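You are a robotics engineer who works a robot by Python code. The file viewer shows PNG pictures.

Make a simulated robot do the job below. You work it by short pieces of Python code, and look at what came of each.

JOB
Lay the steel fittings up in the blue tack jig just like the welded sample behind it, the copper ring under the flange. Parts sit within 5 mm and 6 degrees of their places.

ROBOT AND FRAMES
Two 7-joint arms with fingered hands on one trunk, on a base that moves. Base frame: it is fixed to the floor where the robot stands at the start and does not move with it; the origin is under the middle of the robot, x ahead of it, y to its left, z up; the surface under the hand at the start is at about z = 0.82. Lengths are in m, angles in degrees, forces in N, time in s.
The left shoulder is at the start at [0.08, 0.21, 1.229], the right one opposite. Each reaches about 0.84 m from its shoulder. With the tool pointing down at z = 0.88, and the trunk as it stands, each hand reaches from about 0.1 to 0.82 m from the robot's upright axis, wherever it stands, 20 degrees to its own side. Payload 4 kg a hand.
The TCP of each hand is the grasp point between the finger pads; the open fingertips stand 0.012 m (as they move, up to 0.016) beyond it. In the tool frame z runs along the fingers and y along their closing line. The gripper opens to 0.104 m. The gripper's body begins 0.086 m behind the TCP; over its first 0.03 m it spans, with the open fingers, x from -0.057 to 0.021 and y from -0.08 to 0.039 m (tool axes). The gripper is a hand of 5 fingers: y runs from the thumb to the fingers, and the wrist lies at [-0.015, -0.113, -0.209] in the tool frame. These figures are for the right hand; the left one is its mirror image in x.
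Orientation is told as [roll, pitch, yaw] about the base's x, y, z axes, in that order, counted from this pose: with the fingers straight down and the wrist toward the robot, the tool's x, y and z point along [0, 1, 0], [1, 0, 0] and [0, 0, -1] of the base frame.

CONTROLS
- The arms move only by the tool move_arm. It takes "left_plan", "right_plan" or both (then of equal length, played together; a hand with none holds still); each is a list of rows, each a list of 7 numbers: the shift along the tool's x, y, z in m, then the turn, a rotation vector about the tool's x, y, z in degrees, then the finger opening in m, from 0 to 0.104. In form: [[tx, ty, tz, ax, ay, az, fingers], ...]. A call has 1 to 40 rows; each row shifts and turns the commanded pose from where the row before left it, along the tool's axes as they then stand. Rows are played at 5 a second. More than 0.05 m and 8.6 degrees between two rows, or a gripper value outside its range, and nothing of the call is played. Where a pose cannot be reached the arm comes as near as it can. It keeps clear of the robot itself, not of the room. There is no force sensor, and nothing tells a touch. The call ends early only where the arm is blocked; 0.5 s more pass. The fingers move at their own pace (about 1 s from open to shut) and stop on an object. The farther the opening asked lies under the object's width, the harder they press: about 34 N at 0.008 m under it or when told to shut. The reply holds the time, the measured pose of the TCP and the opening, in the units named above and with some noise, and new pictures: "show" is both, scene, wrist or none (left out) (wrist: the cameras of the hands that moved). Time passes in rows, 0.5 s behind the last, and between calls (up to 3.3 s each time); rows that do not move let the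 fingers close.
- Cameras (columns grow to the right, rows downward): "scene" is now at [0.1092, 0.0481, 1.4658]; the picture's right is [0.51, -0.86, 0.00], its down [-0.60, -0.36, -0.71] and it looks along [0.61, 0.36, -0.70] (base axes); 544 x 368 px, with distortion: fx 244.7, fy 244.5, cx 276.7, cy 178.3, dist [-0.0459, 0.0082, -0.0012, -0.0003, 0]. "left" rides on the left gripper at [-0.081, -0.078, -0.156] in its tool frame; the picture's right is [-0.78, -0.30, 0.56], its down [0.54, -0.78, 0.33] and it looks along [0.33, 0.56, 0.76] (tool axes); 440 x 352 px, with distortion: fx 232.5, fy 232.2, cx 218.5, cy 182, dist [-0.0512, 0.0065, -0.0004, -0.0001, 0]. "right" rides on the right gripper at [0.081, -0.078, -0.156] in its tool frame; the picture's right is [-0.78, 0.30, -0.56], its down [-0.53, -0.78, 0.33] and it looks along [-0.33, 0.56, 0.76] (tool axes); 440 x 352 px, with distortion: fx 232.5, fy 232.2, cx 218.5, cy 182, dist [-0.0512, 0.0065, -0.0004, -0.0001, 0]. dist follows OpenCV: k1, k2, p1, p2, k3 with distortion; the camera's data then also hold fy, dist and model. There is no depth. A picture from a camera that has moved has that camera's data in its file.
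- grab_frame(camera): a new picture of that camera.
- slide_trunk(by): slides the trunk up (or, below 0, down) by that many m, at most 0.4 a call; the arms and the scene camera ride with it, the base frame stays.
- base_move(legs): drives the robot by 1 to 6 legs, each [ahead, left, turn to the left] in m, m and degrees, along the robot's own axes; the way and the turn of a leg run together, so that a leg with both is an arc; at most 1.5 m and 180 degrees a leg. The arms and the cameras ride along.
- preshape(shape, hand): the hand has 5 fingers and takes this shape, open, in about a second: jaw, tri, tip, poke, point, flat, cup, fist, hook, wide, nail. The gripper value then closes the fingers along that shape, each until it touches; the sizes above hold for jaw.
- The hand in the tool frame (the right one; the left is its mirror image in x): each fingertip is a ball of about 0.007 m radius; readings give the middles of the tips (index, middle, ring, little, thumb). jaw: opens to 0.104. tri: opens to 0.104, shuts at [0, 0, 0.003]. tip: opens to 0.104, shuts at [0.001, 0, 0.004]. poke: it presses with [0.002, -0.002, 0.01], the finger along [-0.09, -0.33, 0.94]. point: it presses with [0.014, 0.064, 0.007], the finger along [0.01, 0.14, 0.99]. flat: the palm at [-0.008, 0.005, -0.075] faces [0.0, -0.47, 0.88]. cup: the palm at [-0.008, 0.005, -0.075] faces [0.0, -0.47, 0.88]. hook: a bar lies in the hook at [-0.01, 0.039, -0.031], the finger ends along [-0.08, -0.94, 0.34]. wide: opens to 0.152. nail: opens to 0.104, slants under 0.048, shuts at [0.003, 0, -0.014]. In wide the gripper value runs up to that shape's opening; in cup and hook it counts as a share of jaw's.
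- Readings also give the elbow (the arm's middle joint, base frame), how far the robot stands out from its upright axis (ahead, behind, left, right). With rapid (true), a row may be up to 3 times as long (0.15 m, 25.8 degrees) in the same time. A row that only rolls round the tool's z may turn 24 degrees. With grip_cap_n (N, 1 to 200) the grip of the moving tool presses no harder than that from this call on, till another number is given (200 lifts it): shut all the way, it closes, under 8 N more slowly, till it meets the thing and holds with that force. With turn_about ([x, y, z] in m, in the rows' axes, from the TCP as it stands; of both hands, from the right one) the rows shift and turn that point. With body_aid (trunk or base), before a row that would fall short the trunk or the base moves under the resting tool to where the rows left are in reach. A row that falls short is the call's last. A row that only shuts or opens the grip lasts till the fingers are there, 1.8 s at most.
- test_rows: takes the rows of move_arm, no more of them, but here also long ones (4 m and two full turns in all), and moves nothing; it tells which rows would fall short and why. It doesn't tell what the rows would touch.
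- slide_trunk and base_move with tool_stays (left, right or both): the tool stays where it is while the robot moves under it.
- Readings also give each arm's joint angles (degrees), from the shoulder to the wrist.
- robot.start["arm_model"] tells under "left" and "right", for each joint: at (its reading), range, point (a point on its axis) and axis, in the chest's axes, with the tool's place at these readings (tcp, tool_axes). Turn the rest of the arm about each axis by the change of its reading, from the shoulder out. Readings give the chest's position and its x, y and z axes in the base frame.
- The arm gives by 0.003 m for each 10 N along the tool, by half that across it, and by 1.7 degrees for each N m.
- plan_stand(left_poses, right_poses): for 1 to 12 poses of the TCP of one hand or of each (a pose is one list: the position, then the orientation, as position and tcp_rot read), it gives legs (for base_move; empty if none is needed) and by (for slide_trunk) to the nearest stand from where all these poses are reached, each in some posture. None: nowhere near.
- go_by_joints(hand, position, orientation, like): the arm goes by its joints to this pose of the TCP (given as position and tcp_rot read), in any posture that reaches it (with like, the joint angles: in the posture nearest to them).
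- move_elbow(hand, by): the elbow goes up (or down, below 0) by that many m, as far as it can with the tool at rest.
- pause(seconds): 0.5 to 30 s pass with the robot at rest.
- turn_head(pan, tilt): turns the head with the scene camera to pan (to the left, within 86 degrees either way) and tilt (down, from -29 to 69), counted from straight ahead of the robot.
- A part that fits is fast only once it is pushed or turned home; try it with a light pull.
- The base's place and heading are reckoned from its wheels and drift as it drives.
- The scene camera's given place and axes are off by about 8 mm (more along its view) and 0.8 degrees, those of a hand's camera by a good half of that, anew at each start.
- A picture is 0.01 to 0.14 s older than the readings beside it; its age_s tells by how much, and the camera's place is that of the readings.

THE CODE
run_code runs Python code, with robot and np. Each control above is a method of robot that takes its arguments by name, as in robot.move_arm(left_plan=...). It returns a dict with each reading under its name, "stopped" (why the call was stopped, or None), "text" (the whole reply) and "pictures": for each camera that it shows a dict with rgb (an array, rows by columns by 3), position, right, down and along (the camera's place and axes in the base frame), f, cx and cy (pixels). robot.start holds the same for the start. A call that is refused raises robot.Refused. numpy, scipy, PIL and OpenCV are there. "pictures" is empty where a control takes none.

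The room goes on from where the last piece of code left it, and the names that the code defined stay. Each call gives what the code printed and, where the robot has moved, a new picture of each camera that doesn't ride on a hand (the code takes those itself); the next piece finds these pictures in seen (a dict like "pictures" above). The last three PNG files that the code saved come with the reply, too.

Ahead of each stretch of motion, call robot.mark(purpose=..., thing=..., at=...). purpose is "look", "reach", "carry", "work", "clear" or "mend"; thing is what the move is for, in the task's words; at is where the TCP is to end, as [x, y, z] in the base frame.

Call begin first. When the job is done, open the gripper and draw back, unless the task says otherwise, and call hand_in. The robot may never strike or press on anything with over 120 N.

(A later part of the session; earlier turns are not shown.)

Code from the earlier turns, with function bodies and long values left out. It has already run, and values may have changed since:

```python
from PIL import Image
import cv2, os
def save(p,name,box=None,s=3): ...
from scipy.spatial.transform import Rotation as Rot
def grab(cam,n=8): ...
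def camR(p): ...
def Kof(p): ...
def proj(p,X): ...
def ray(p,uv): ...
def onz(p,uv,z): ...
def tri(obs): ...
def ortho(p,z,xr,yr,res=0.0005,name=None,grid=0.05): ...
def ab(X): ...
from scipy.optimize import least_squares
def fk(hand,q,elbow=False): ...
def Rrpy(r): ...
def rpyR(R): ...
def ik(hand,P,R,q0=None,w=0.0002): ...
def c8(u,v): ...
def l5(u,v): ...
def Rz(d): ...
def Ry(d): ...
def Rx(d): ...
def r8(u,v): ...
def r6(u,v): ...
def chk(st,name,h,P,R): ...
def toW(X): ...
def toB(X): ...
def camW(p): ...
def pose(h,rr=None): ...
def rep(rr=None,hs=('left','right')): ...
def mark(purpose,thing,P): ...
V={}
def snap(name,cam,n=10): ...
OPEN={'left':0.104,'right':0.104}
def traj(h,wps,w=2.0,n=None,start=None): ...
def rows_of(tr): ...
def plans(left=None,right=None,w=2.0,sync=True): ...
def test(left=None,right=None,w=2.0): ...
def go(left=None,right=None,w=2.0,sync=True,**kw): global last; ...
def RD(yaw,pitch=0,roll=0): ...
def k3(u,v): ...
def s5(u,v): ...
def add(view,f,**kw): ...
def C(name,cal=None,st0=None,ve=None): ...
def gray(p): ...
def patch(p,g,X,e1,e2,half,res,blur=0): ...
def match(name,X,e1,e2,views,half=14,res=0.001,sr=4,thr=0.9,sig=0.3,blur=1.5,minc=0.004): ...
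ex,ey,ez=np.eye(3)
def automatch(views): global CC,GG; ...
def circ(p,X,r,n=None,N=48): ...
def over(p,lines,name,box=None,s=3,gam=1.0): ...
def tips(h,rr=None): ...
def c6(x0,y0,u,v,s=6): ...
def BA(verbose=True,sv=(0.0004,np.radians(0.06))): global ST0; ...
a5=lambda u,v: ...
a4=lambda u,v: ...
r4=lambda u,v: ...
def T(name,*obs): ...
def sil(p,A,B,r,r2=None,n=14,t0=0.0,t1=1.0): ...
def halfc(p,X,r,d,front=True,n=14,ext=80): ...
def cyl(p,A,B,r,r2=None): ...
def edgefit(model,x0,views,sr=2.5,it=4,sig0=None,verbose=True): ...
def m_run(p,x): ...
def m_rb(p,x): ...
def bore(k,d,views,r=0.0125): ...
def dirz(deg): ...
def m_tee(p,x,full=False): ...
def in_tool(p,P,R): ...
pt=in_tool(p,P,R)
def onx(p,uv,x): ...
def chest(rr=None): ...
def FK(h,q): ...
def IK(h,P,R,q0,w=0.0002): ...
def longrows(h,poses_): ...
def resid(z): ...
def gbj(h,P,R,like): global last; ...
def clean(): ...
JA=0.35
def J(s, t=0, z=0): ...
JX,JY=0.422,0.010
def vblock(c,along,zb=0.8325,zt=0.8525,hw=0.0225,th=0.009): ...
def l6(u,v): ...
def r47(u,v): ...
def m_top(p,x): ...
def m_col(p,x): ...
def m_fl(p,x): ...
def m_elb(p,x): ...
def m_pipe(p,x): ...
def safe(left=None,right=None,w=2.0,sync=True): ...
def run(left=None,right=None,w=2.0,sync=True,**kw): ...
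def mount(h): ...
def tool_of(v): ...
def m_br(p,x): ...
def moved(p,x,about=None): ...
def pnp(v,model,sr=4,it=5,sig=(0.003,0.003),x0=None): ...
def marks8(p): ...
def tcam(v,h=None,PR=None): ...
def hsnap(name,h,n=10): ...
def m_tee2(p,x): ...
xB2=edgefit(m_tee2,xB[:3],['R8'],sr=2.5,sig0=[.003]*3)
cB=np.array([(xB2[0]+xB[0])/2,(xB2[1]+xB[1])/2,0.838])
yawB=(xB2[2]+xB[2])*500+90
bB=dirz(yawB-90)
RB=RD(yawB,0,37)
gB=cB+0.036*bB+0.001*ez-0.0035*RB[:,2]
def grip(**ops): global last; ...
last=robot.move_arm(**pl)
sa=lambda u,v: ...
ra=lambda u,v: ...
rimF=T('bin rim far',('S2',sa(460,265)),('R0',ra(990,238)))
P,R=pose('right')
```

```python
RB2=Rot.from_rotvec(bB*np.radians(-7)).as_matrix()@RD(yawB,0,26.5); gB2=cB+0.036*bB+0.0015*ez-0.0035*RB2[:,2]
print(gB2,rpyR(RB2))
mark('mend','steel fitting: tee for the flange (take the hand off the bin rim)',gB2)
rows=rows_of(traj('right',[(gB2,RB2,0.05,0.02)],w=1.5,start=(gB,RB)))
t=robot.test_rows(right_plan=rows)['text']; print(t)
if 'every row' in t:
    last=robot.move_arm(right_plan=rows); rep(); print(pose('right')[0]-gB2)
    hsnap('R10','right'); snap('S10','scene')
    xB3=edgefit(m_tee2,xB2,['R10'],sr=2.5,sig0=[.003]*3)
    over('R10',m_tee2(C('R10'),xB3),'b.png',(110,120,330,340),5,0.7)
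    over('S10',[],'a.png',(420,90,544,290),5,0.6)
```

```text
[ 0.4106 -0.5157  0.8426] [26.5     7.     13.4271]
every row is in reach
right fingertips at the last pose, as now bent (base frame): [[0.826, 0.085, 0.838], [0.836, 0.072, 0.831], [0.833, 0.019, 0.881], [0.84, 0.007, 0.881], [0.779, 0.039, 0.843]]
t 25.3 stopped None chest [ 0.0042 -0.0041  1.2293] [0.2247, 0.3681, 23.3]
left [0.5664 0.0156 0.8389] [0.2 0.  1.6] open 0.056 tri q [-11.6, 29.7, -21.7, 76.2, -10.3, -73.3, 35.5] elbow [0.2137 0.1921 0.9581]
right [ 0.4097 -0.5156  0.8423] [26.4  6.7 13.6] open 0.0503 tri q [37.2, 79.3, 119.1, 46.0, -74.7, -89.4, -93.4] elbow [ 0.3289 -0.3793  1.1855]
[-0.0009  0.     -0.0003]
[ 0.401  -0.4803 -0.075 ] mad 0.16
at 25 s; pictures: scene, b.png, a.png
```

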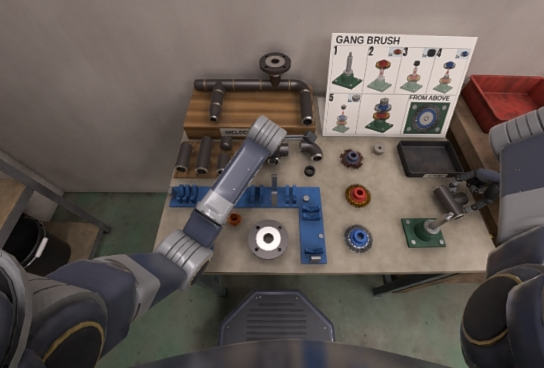

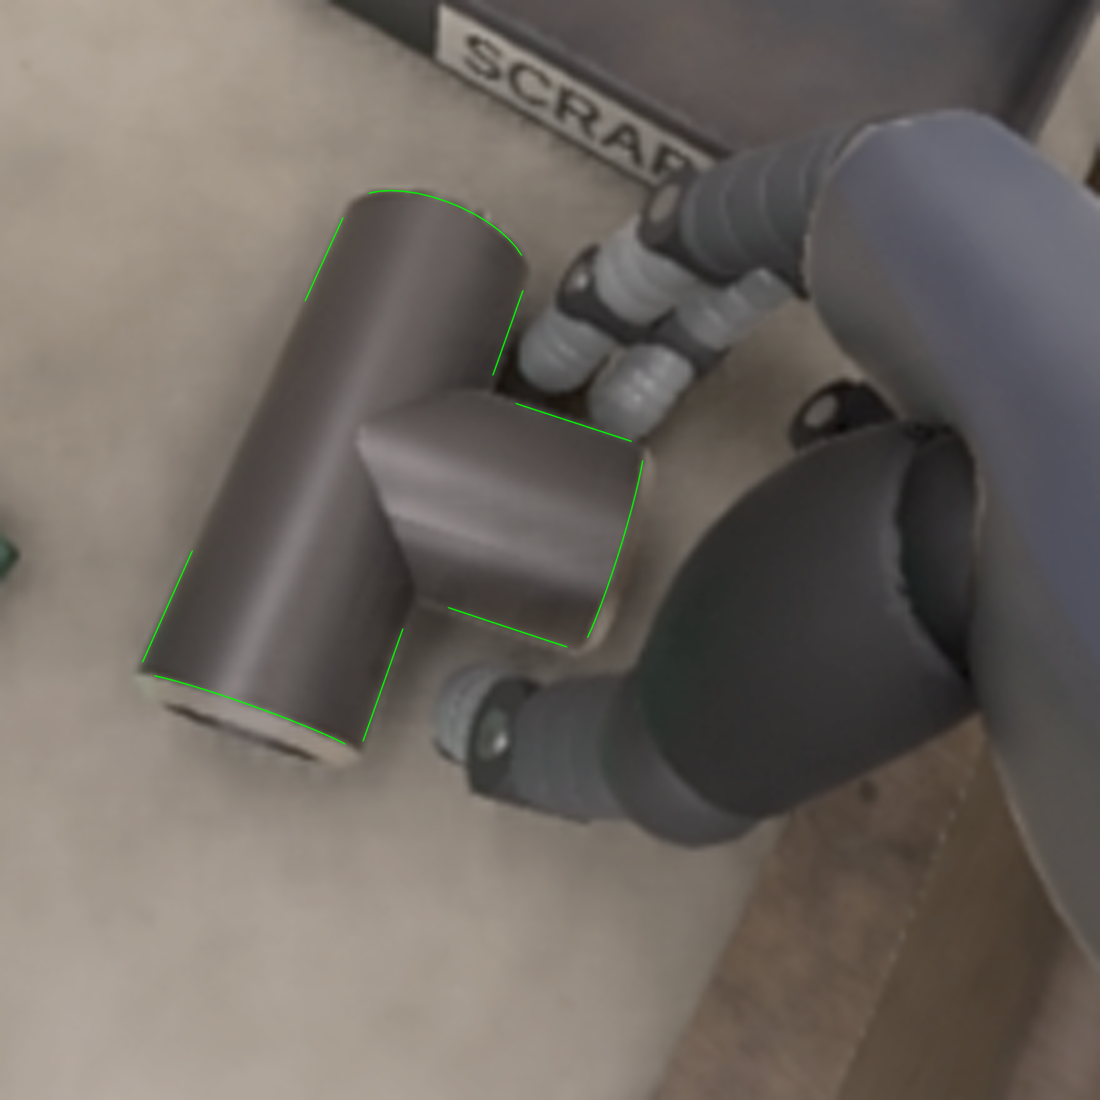

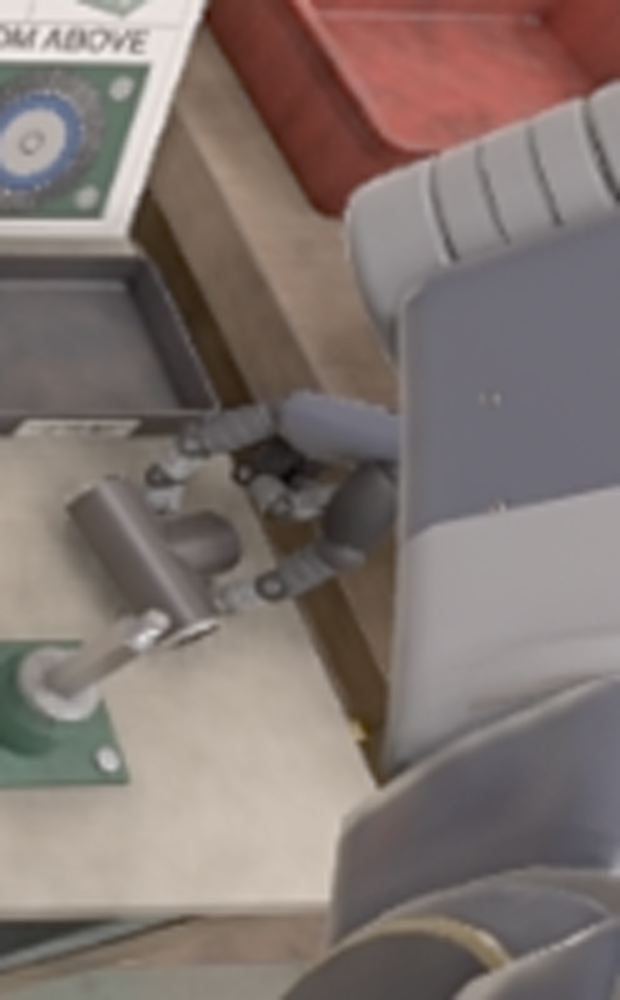

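```python
mark('reach','steel fittings: the two tees',gB2)
grip(left=0.044,right=0.02)
hsnap('R11','right'); hsnap('L11','left')
ZA=0.8583
pA=np.array([0.4209,0.1975,ZA])   # tee centre in the jig
PA,RA_=pose('left'); PB,RB_=pose('right')
hovA=pA+0.0165*dirz(180+JA)+[0,0,0.001+0.022]
lw=[(PA+[-0.003,0,0.075],None,None,0.022),(hovA+[0.0,-0.02,0.04],RD(JA),None,0.04),(hovA,RD(JA),None,0.018)]
rw=[(PB+[0,0.004,0.05],None,None,0.012),(PB+[0.01,0.03,0.15],None,None,0.025)]
mark('carry','steel fitting: tee for the side branch',hovA)
run(lw,rw)
print(last['left_fingertips'],last['right_fingertips'])
hsnap('L12','left'); hsnap('R12','right'); snap('S12','scene')
over('L12',[],'a.png',s=3,gam=0.7); Image.fromarray(np.hstack([over(v,[],None,(120,130,290,310),4,0.7) for v in('R11','R12')])).save('b.png')
```

```text
t 26.6 stopped None chest [ 0.0038 -0.004   1.2293] [0.2247, 0.3682, 23.4]
left [0.5659 0.0158 0.8391] [0.1 0.  1.6] open 0.0522 tri q [-11.6, 29.7, -21.7, 76.2, -10.2, -73.3, 35.5] elbow [0.2126 0.1869 0.9583]
right [ 0.4096 -0.5151  0.842 ] [26.5  6.6 13.7] open 0.0248 tri q [37.3, 79.2, 119.2, 45.7, -74.7, -89.4, -93.3] elbow [ 0.3288 -0.3744  1.1799]
[[-0.0094  0.0385  0.0042]
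 [ 0.009   0.0379  0.0035]
 [ 0.0003 -0.0325  0.0036]]
[[ 0.0092  0.0222  0.0039]
 [-0.0092  0.0213  0.0036]
 [ 0.0006 -0.0234  0.0026]]
t 30.6 stopped None chest [ 0.0042 -0.003   1.2291] [0.2247, 0.3682, 23.4]
left [0.4043 0.1995 0.8822] [-0.   0.3  0.7] open 0.0444 tri q [11.8, -5.4, -9.5, 123.4, 0.4, -81.2, -1.9] elbow [0.0323 0.2026 0.9306]
right [ 0.4206 -0.4848  0.992 ] [26.3  7.  13.6] open 0.0258 tri q [25.4, 97.7, 112.0, 65.1, -80.1, -101.4, -91.1] elbow [ 0.3593 -0.3224  1.276 ]
left err [-0.1  2.1  0.9]
right err [1.  0.3 0. ]
[[-0.0089, 0.0291, 0.0037], [0.0072, 0.0289, 0.0042], [0.024, -0.0076, -0.0546], [0.0356, -0.0078, -0.0617], [0.0007, -0.0302, 0.0026]] [[0.0102, 0.0208, 0.0042], [-0.0092, 0.0213, 0.0036], [-0.0246, -0.0043, -0.0662], [-0.0373, -0.0058, -0.0712], [0.0006, -0.0234, 0.0026]]
at 31 s; pictures: scene, a.png, b.png
```

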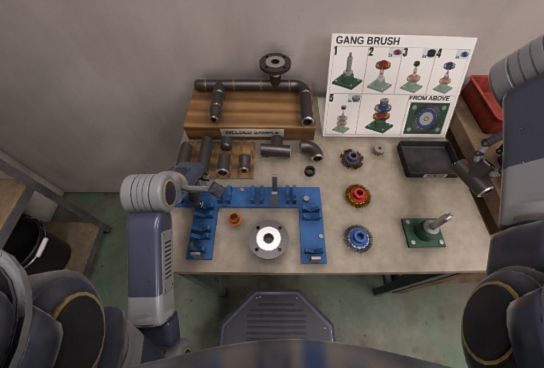

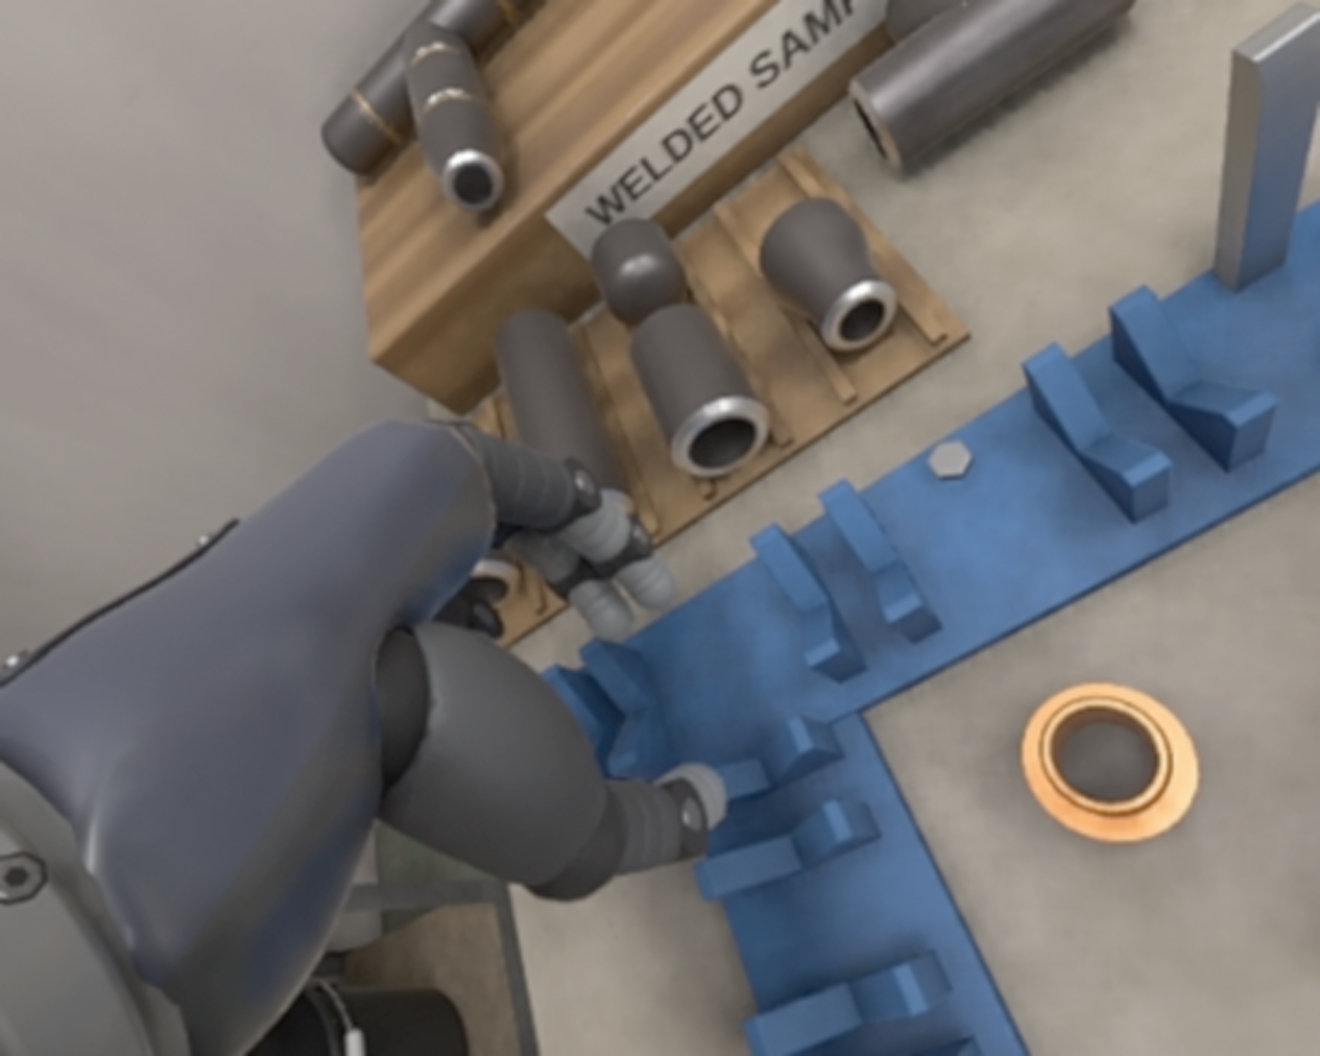

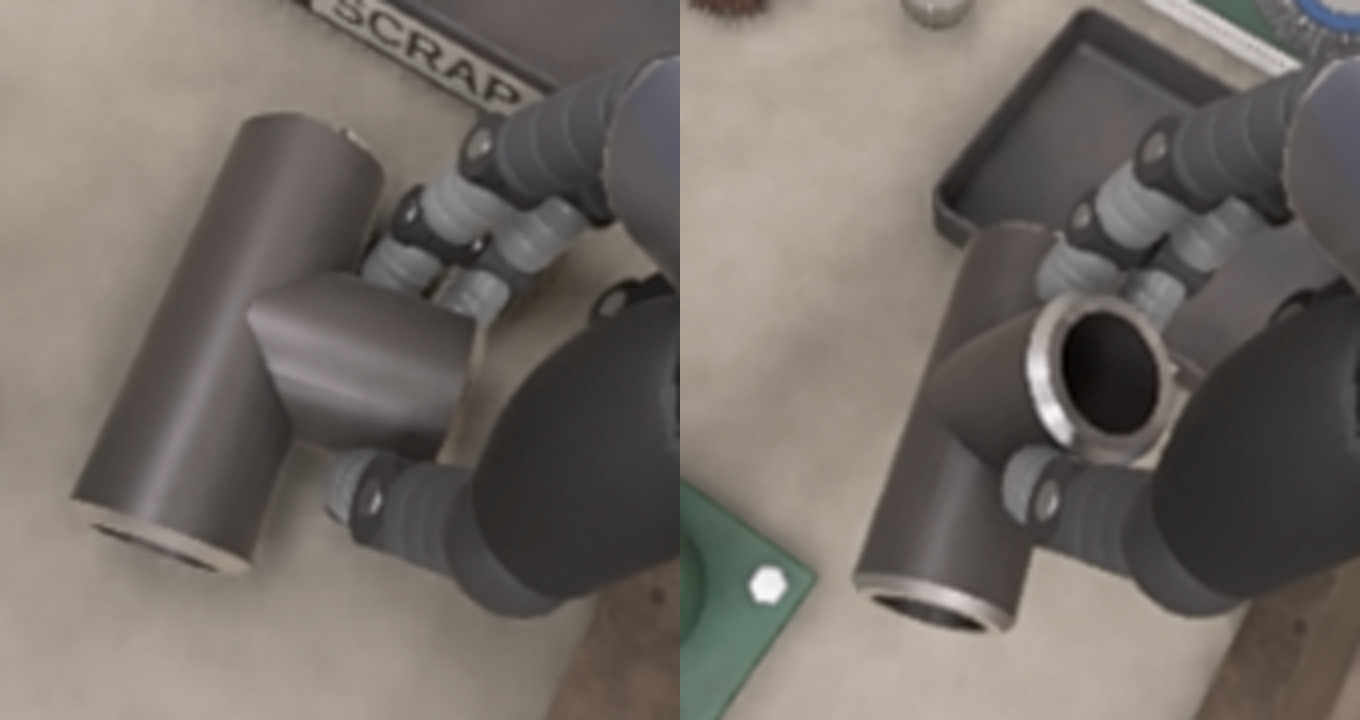

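```python
def tee_lines(p,c,b,rn,h=0.0475,lb=0.05,r=0.0182,parts=(0,1,2),ends=True):
    L=[]
    for i,(d,l) in enumerate(((rn,h),(-rn,h),(b,lb))):
        if i not in parts: continue
        L+=sil(p,c+d*0.024,c+d*(l-0.005),r,n=6)
        if not ends: continue
        if d@(p['position']-c-d*l)/np.linalg.norm(p['position']-c)>0.2: L.append(circ(p,c+d*l,0.0122,d,N=13))
        else: L.append(halfc(p,c+d*(l-0.003),r,d,ext=55,n=14))
    return L
def tee_axes(x):
    Q=Rot.from_euler('ZYX',[x[3]*1000,x[4]*1000,x[5]*1000],degrees=True).as_matrix(); return np.array(x[:3]),Q[:,0],Q[:,1]
def m_t6(p,x): return tee_lines(p,*tee_axes(x))
print(onz(C('L12'),k3(870,130),0.838),onz(C('S12'),(275,151),0.838))
save((255*(V['S12']['rgb']/255.)**0.7).astype(np.uint8),'a.png',(230,110,330,190),12)
# tee B in the right hand
P,R=pose('right'); best=None
for el in (40,55,70):
    b=bB*np.cos(np.radians(el))+ez*np.sin(np.radians(el)); c=P+0.0035*R[:,2]-0.034*b
    x=edgefit(m_t6,[*c,(yawB-90)/1000,-el/1000,0],['R12'],sr=4,it=5,sig0=[.003]*3+[.005,.02,.005])
    if el==55: xb6=x
over('R12',m_t6(C('R12'),xb6),'b.png',(120,130,290,310),6,0.7)
```

```text
[0.5849 0.0557 0.838 ] [0.5741 0.0089 0.838 ]
[ 0.4129 -0.4589  0.966  -0.0815 -0.0429  0.0139] mad 0.48
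[ 0.4144 -0.4689  0.962  -0.0769 -0.065   0.0041] mad 0.32
[ 0.4145 -0.4689  0.9618 -0.077  -0.0651  0.0041] mad 0.38
at 31 s; pictures: a.png, b.png
```

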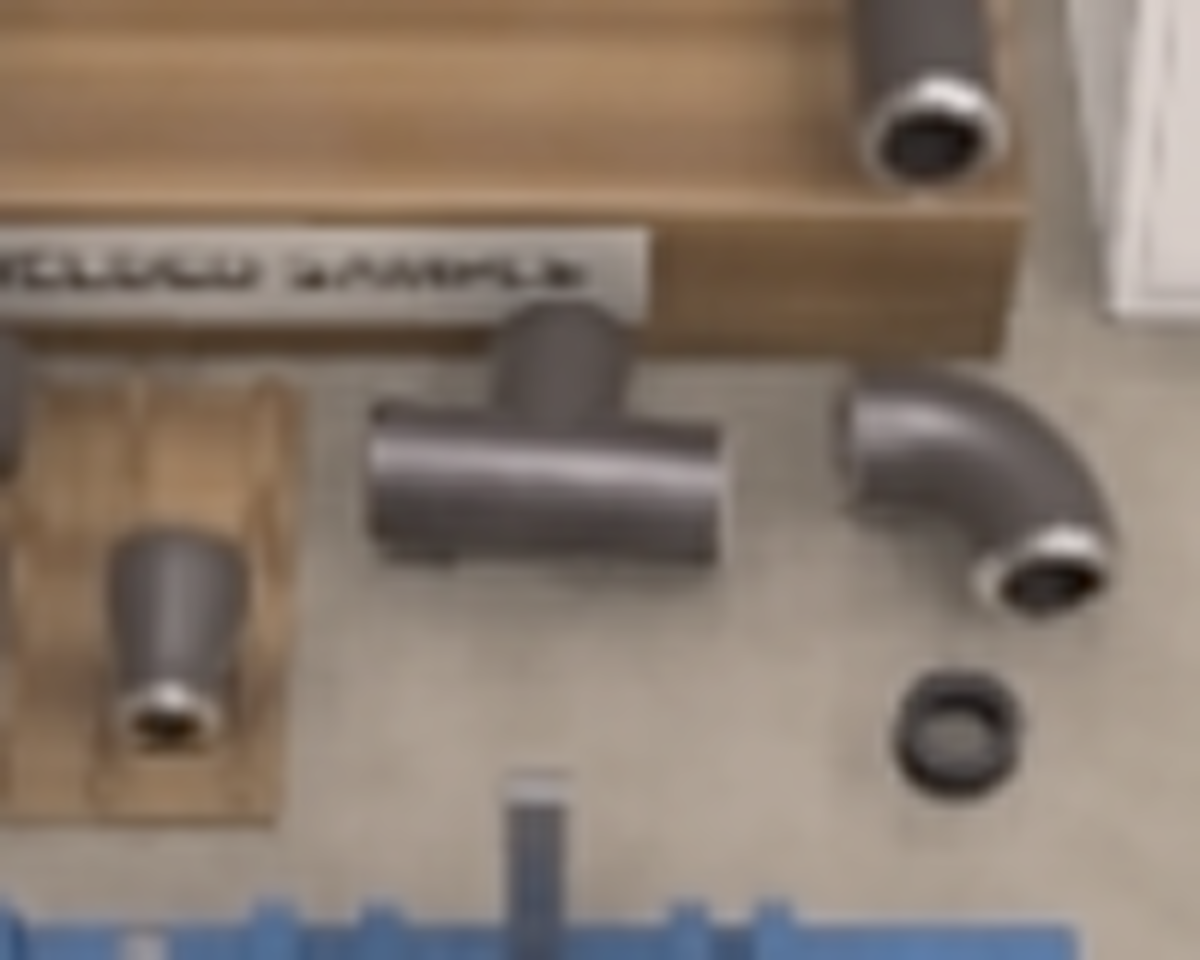

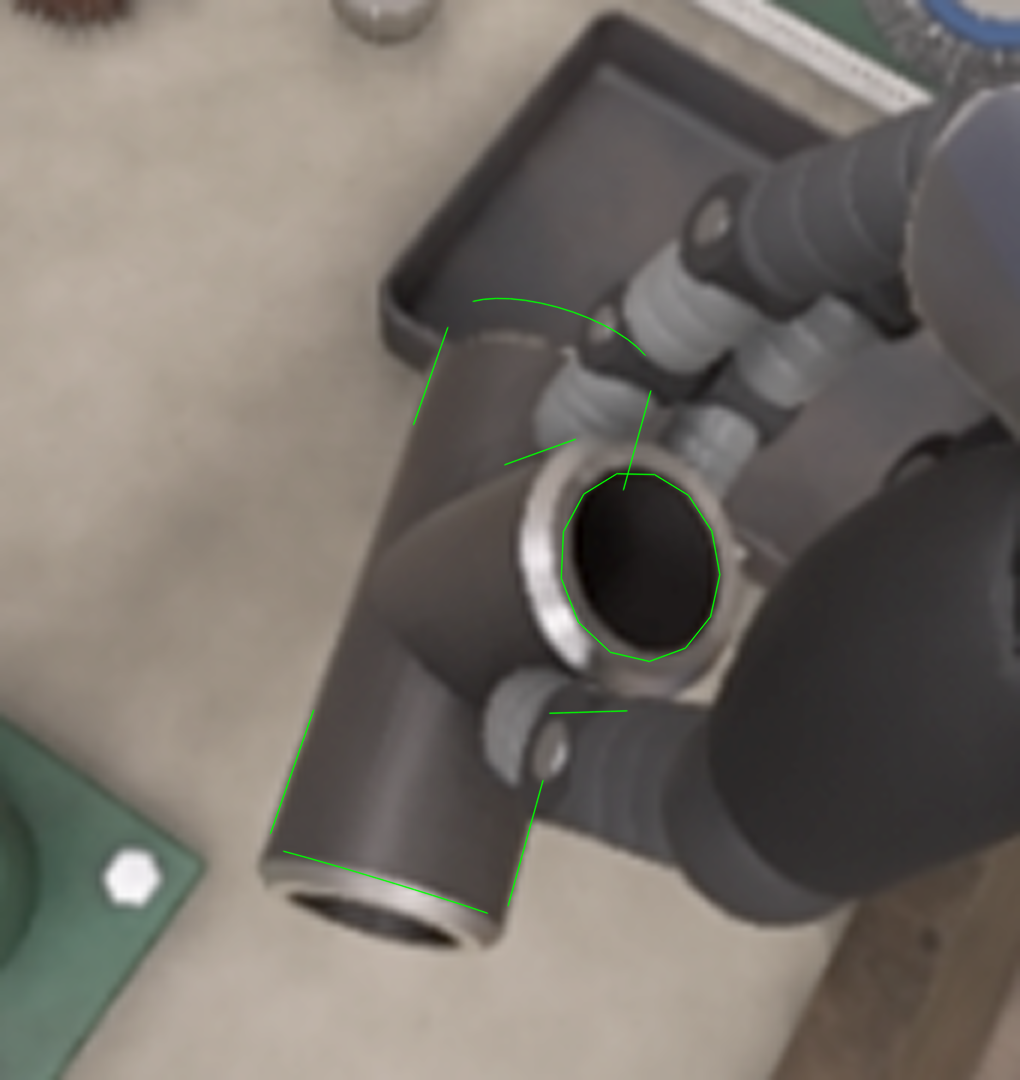

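```python
xA3=edgefit(m_tee2,[0.582,0.009,-0.002],['L12','S12'],sr=3,it=5,sig0=[.005]*3)
Image.fromarray(np.hstack([over('L12',m_tee2(C('L12'),xA3),None,(270,0,390,80),6,0.7),over('S12',m_tee2(C('S12'),xA3),None,(245,125,305,165),12,0.7)])).save('a.png')
def m_t6b(p,x):
    c,b,rn=tee_axes(x); L=[]
    if p['cam']=='right':
        s=1 if rn@(p['position']-c)>0 else -1; d=s*rn
        L+=[circ(p,c+0.05*b,0.0122,b,N=24),circ(p,c+0.0475*d,0.0122,d,N=16),halfc(p,c+0.0445*d,0.0182,d,ext=70),halfc(p,c-0.0445*d,0.0182,d,ext=40)]
        a=sil(p,c-0.04*d,c+0.04*d,0.0182,n=20); a.sort(key=lambda l:proj(p,l)[:,0].mean()); L.append(a[0]); L.append(a[1][-5:])
        return L
    return tee_lines(p,c,b,rn)
for el in (55,60,70):
    x=edgefit(m_t6b,[0.4144,-0.467,0.960,-0.0769,-el/1000,0.008],['R12'],sr=4,it=6,sig0=[.004]*3+[.005,.02,.01])
    if el==60: xb6=x
Image.fromarray(np.hstack([over('R12',m_t6b(C('R12'),xb6),None,(140,160,270,300),6,0.7),over('S12',m_t6b(C('S12'),xb6),None,(440,140,505,210),12,0.7)])).save('b.png')
Image.fromarray(np.hstack([over('R3',[],None,(180,135,310,310),5,0.6),over('R4',[],None,(180,135,310,310),5,0.6)])).save('c.png')
```

```text
[ 0.5788  0.0085 -0.0055] mad 0.22
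[ 0.4106 -0.4696  0.9576 -0.0723 -0.0555 -0.0005] mad 0.34
[ 0.4138 -0.4692  0.963  -0.0756 -0.0656  0.0026] mad 0.26
[ 0.4113 -0.4714  0.9742 -0.0834 -0.0713  0.0105] mad 0.54
at 31 s; pictures: a.png, b.png, c.png
```

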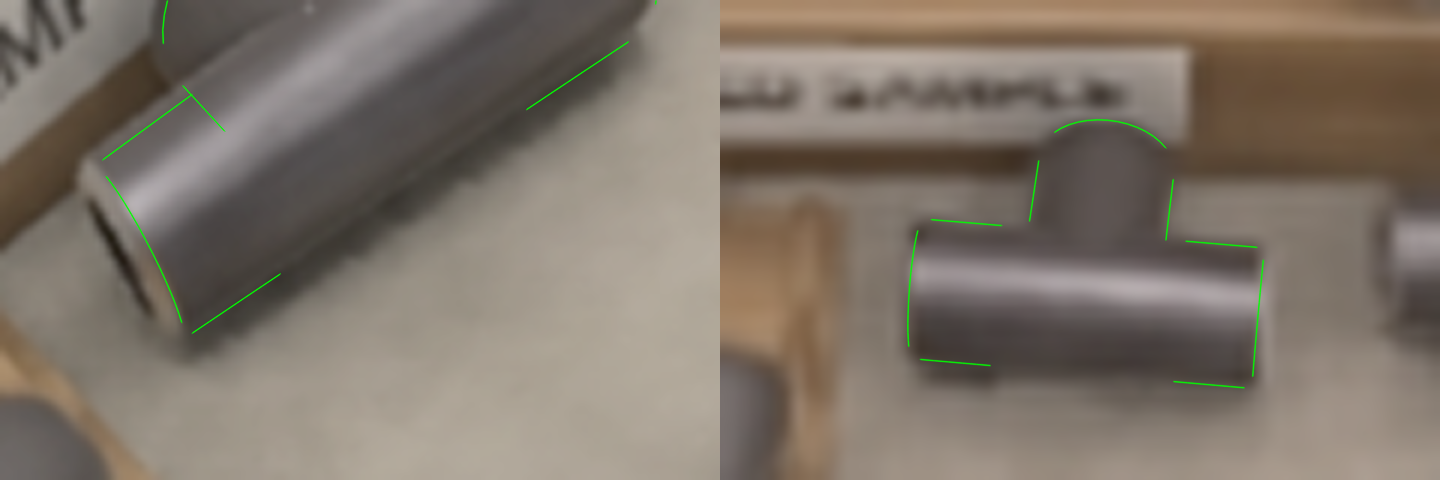

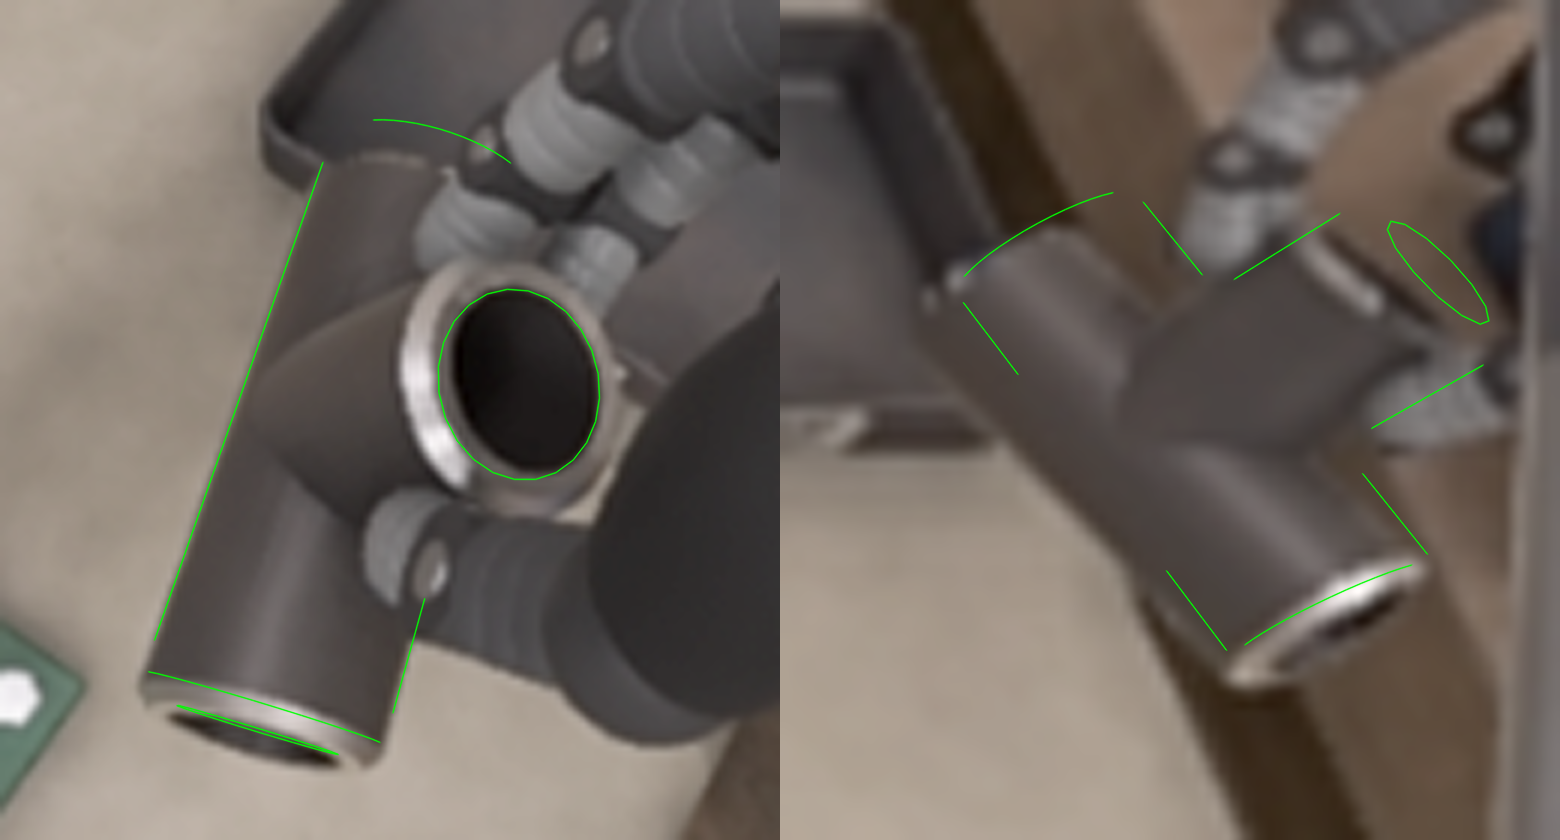

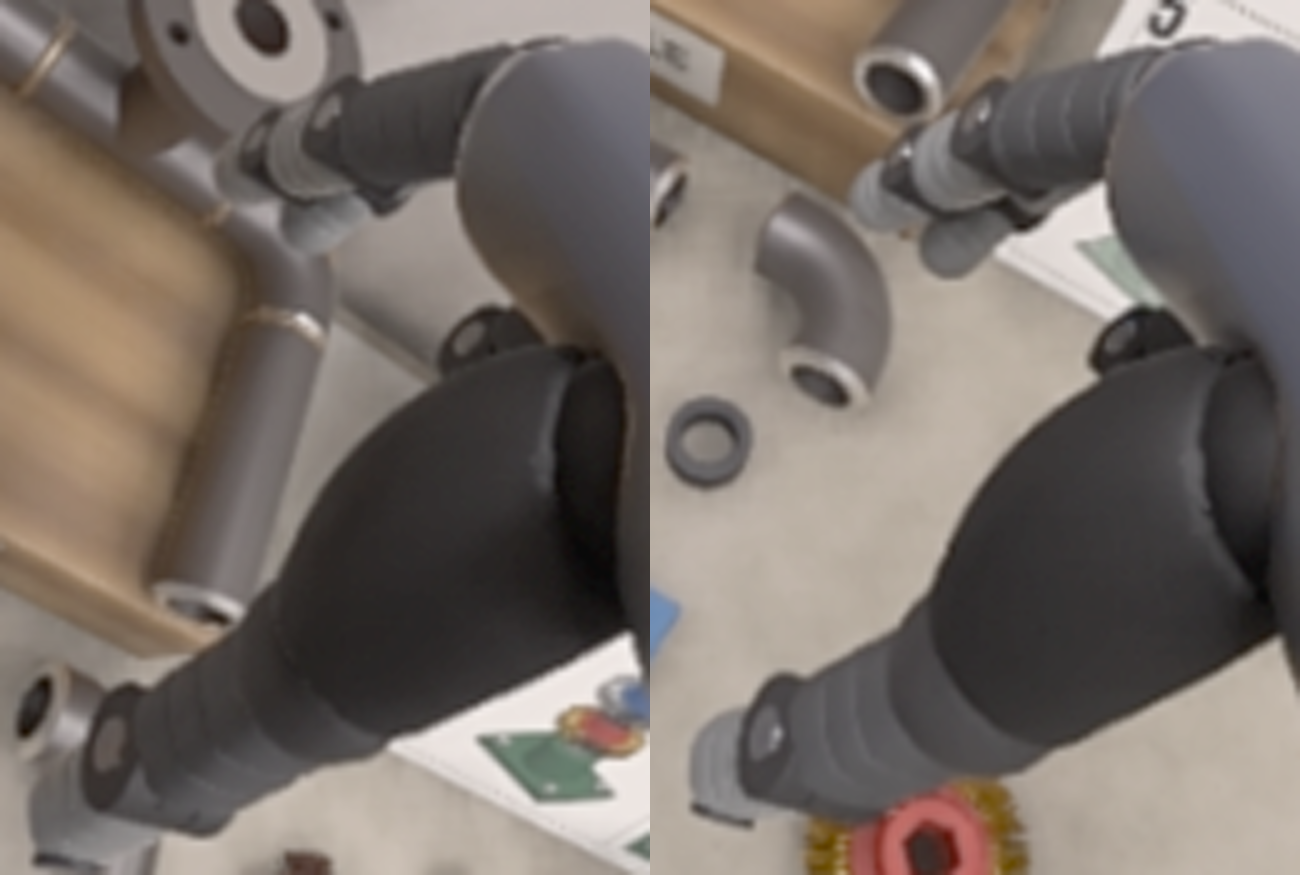

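```python
e1=T('branch bore',('R12',c6(140,160,527,382)),('S12',c6(440,140,1388-780,315,12)))
e2=T('near bore',('R12',c6(140,160,255,737)),('S12',c6(440,140,1338-780,622,12)))
print(np.linalg.norm(e1-e2))
def f0(x):
    c,b,rn=tee_axes(x); p=C('R12'); s=1 if rn@(p['position']-c)>0 else -1
    return np.r_[(c+0.05*b-e1)*1e3,(c+s*0.0475*rn-e2)*1e3,proj(p,c-s*0.0445*rn+0.018*(p['position']-c)/np.linalg.norm(p['position']-c))-c6(140,160,395,152)]
s=least_squares(f0,[0.4144,-0.467,0.960,-0.0769,-0.055,0.008],x_scale=0.001); print(s.x,s.fun)
xb6=edgefit(m_t6b,s.x,['R12','S12'],sr=2,it=6,sig0=[.003]*3+[.005,.005,.005])
Image.fromarray(np.hstack([over('R12',m_t6b(C('R12'),xb6),None,(140,160,270,300),6,0.7),over('S12',m_t6b(C('S12'),xb6),None,(440,140,505,210),12,0.7)])).save('b.png')
P,R=pose('right'); c,b,rn=tee_axes(xb6); print('in tool',R.T@(c-P),R.T@b,R.T@rn)
print([np.round([(X-c)@b,(X-c)@rn,(X-c)@np.cross(b,rn)],4) for X in tips('right')[[0,1,4]]])
for n,uv,x in [('DIP',(255,165),.016),('PIP',(332,120),.016),('thumbIP',(115,738),.009)]: print('0.09',n,onx(pt,c6(180,135,*uv,5),x))
for n,uv,x in [('DIP',(255,148),.016),('PIP',(326,116),.016),('thumbIP',(115,742),.009)]: print('0.102',n,onx(pt,c6(180,135,*uv,5),x))
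```

```text
branch bore [ 0.4216 -0.4904  0.9943] 3.0
near bore [ 0.3682 -0.4829  0.962 ] 1.1
0.06287611059205873
[ 0.412  -0.4645  0.9576 -0.0662 -0.053  -0.004 ] [ 2.5808 -1.6749  3.2228 -0.5962  1.6746 -2.3546 -1.2196  1.9578]
[ 0.4112 -0.4649  0.9573 -0.064  -0.0552 -0.0078] mad 0.31
in tool [ 0.0039 -0.0003  0.0409] [-0.1319  0.0218 -0.991 ] [0.1125 0.9936 0.0069]
[array([0.036 , 0.0214, 0.0088]), array([ 0.0392,  0.0197, -0.0103]), array([ 0.0379, -0.0236,  0.0045])]
0.09 DIP [ 0.016  0.045 -0.015]
0.09 PIP [ 0.016   0.0439 -0.0361]
0.09 thumbIP [ 0.009  -0.0515 -0.0191]
0.102 DIP [ 0.016   0.0503 -0.0126]
0.102 PIP [ 0.016   0.0461 -0.0339]
0.102 thumbIP [ 0.009  -0.052  -0.0194]
at 31 s; pictures: b.png
```

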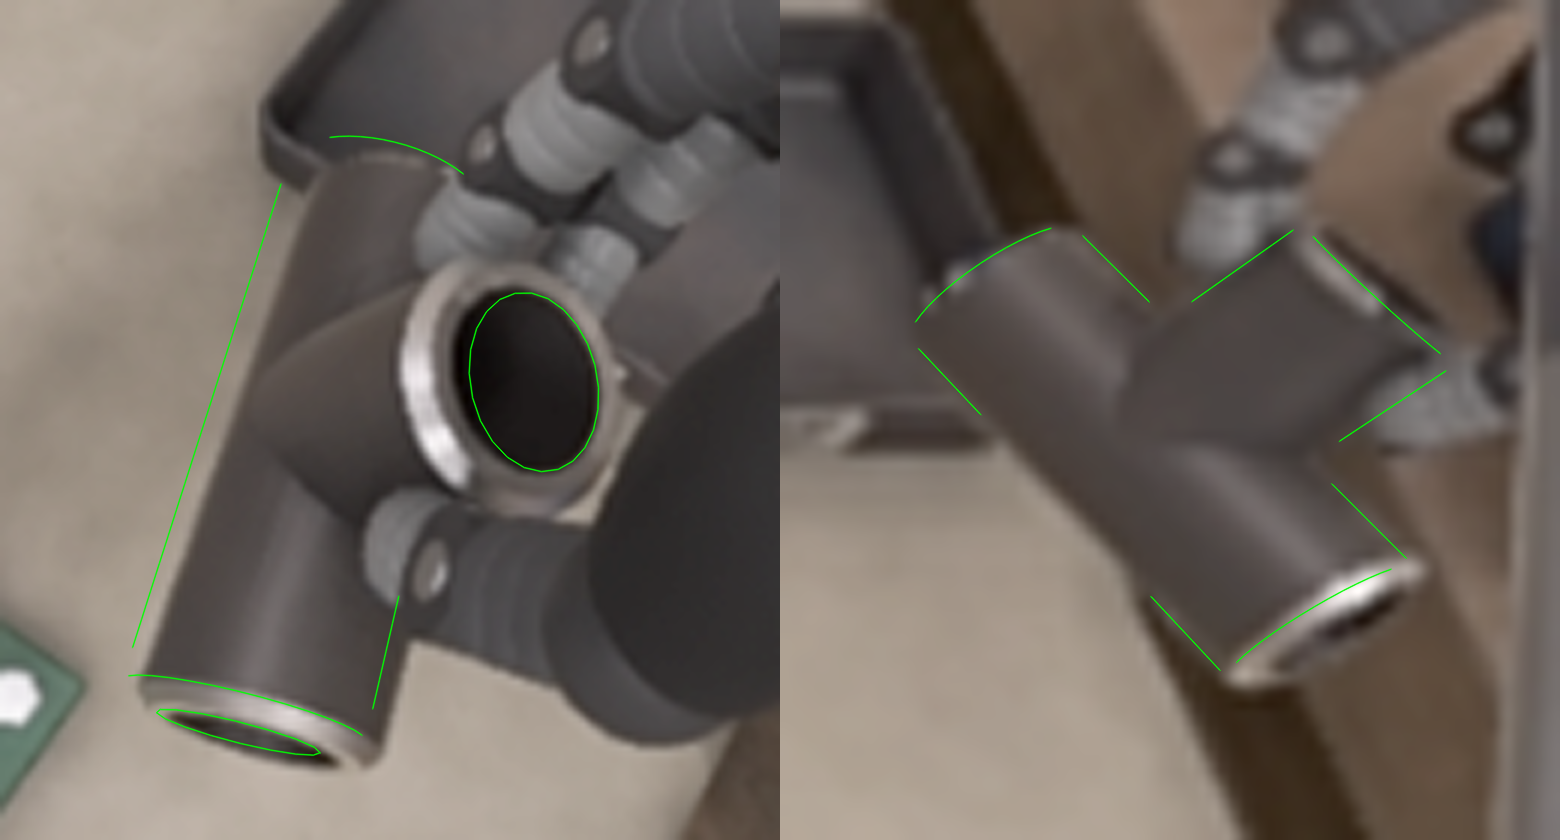

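```python
def dcurve(p,L,uv):
    q=proj(p,L); a=q[:-1]; d=q[1:]-a; t=np.clip(((uv-a)*d).sum(1)/(d*d).sum(1),0,1); e=uv-(a+t[:,None]*d); i=np.linalg.norm(e,axis=1).argmin()
    return (d[i,0]*e[i,1]-d[i,1]*e[i,0])/np.linalg.norm(d[i])
def fB(x):
    p=C('R12'); c,b,rn=tee_axes(x); d=rn*np.sign(rn@(p['position']-c)); k=lambda u,v:c6(140,160,u,v)
    a=sil(p,c-0.06*d,c+0.06*d,0.018,n=20); a.sort(key=lambda l:proj(p,l)[:,0].mean())
    o=[dcurve(p,circ(p,c+0.05*b,0.0122,b,N=90),k(*u)) for u in[(520,290),(535,472),(453,370),(600,392)]]
    o+=list(proj(p,c+0.0475*d)-k(255,738))
    o+=[dcurve(p,a[0],k(*u)) for u in[(140,685),(253,385),(315,180)]]+[dcurve(p,a[1],k(*u)) for u in[(385,735),(410,640)]]
    o+=[dcurve(p,halfc(p,c-0.0445*d,0.018,d,n=40),k(390,153))]
    return np.array(o)
s=least_squares(fB,xb6,x_scale=0.001); print(s.x,np.round(s.fun,1))
xb6=edgefit(m_t6b,s.x,['R12'],sr=1.5,it=4,sig0=[.002]*3+[.003]*3)
over('R12',m_t6b(C('R12'),xb6),'b.png',(140,160,270,300),6,0.7)
P,R=pose('right'); c,b,rn=tee_axes(xb6); print('in tool',R.T@(c-P),R.T@b,R.T@rn)
print([np.round([(X-c)@b,(X-c)@rn,(X-c)@np.cross(b,rn)],4) for X in tips('right')[[0,1,4]]])
```

```text
[ 0.4123 -0.4691  0.9554 -0.0628 -0.0625 -0.0108] [ 0.2  0.3  0.1  0.1  0.1  0.2  0.5 -0.9  0.7 -0.1 -0.2 -0.3]
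[ 0.4119 -0.4689  0.9557 -0.0611 -0.0624 -0.0125] mad 0.16
in tool [-0.0005 -0.0003  0.0406] [-0.0039  0.013  -0.9999] [0.0734 0.9972 0.0126]
[array([0.0366, 0.0213, 0.0093]), array([ 0.0373,  0.0204, -0.01  ]), array([ 0.0377, -0.0235,  0.003 ])]
at 31 s; pictures: b.png
```

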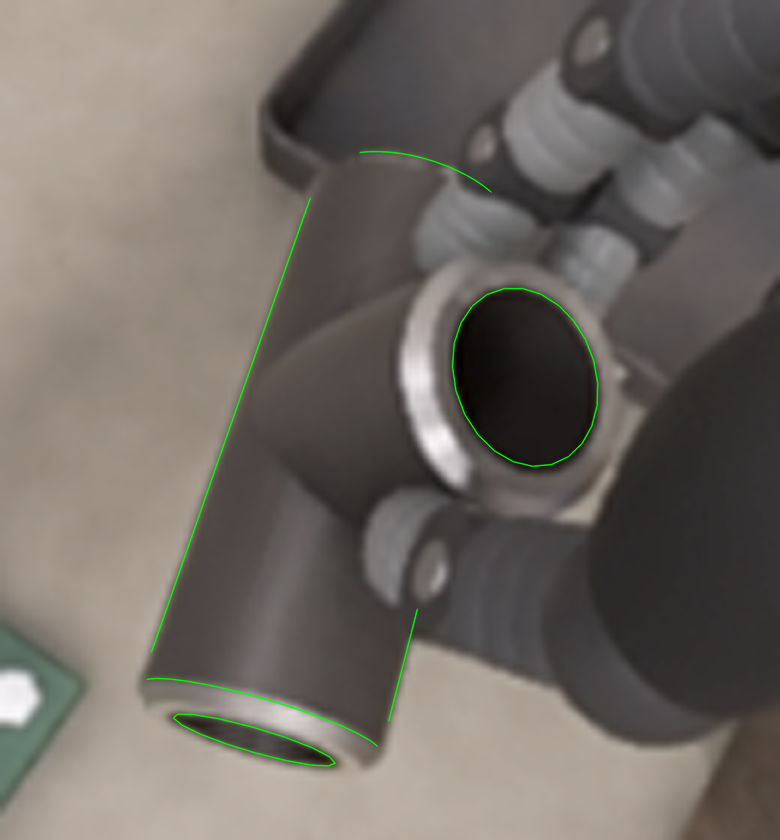

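```python
P,R=pose('right'); c,b,rn=tee_axes(xb6); HB=(R.T@(c-P),R.T@b,R.T@rn)
def tool_for(H,c,b,rn):
    """tool pose that puts a held part (centre, two axes in tool frame) at a place"""
    A=np.c_[H[1],H[2],np.cross(H[1],H[2])]; B=np.c_[b,rn,np.cross(b,rn)]; R=B@A.T; return np.array(c)-R@H[0],R
pB=J(0,0,ZA); runY=dirz(90+JA)
Pp,Rp=tool_for(HB,pB,ez,runY); print(Pp,rpyR(Rp))
rw=[(P+[0.005,0.06,0.008],None,0.0,0.02),(Pp+[0,-0.03,0.095],Rp,0.0,0.04),(Pp+[0,0,0.07],Rp,0.0,0.02)]
OPEN['right']=0.0
lw=[((0.42,0.20,0.93),RD(-20),0.07,0.03),((0.47,0.20,0.975),RD(-90),0.104,0.03)]
mark('carry','steel fitting: tee for the flange',Pp)
run(lw,rw,sync=False)
hsnap('L13','left'); hsnap('R13','right'); snap('S13','scene'); print(last['right_fingertips'])
def held(H,h):
    P,R=pose(h); return P+R@H[0],R@H[1],R@H[2]
def post(x):
    c=J(0,x); return [np.array([c+[a*0.004,b*0.007,0.899] for a,b in((-1,-1),(-1,1),(1,1),(1,-1),(-1,-1))])]
JL=post(-0.025)+post(0.025)
for y in (0.1607,0.138,0.072,0.048,-0.027,-0.046): JL+=vblock(J(y-JY),ey,zt=0.8535)
for x in (0.380,0.357): JL+=vblock((x,-0.089),ex,zt=0.8535)
for v,n in(('L13','a.png'),('R13','b.png')): over(v,JL+[(l,(255,0,0)) for l in tee_lines(C(v),*held(HB,'right'))],n,s=3,gam=0.7)
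```

```text
[0.4213 0.0098 0.8989] [-0.2259 -0.7426 86.1416]
t 35.4 stopped None chest [0.0054 0.0003 1.2303] [0.2247, 0.3682, 23.4]
left [0.4692 0.201  0.9729] [  0.2  -0.2 -90. ] open 0.096 tri q [33.7, 44.5, -28.5, 85.1, 65.5, -115.2, -67.9] elbow [0.2409 0.3242 1.0058]
right [0.4224 0.0084 0.9677] [-0.4 -1.  86.1] open 0.0228 tri q [-64.2, 94.2, 105.0, 98.4, -59.4, -94.3, -123.1] elbow [0.1935 0.0657 1.2586]
left err [-0.8  1.  -2.1]
right err [ 1.1 -1.4 -1.2]
[[0.0085, 0.0211, 0.0042], [-0.0092, 0.0213, 0.0036], [-0.0246, -0.0043, -0.0662], [-0.0373, -0.0058, -0.0712], [-0.0001, -0.0234, 0.0034]]
at 36 s; pictures: scene, a.png, b.png
```

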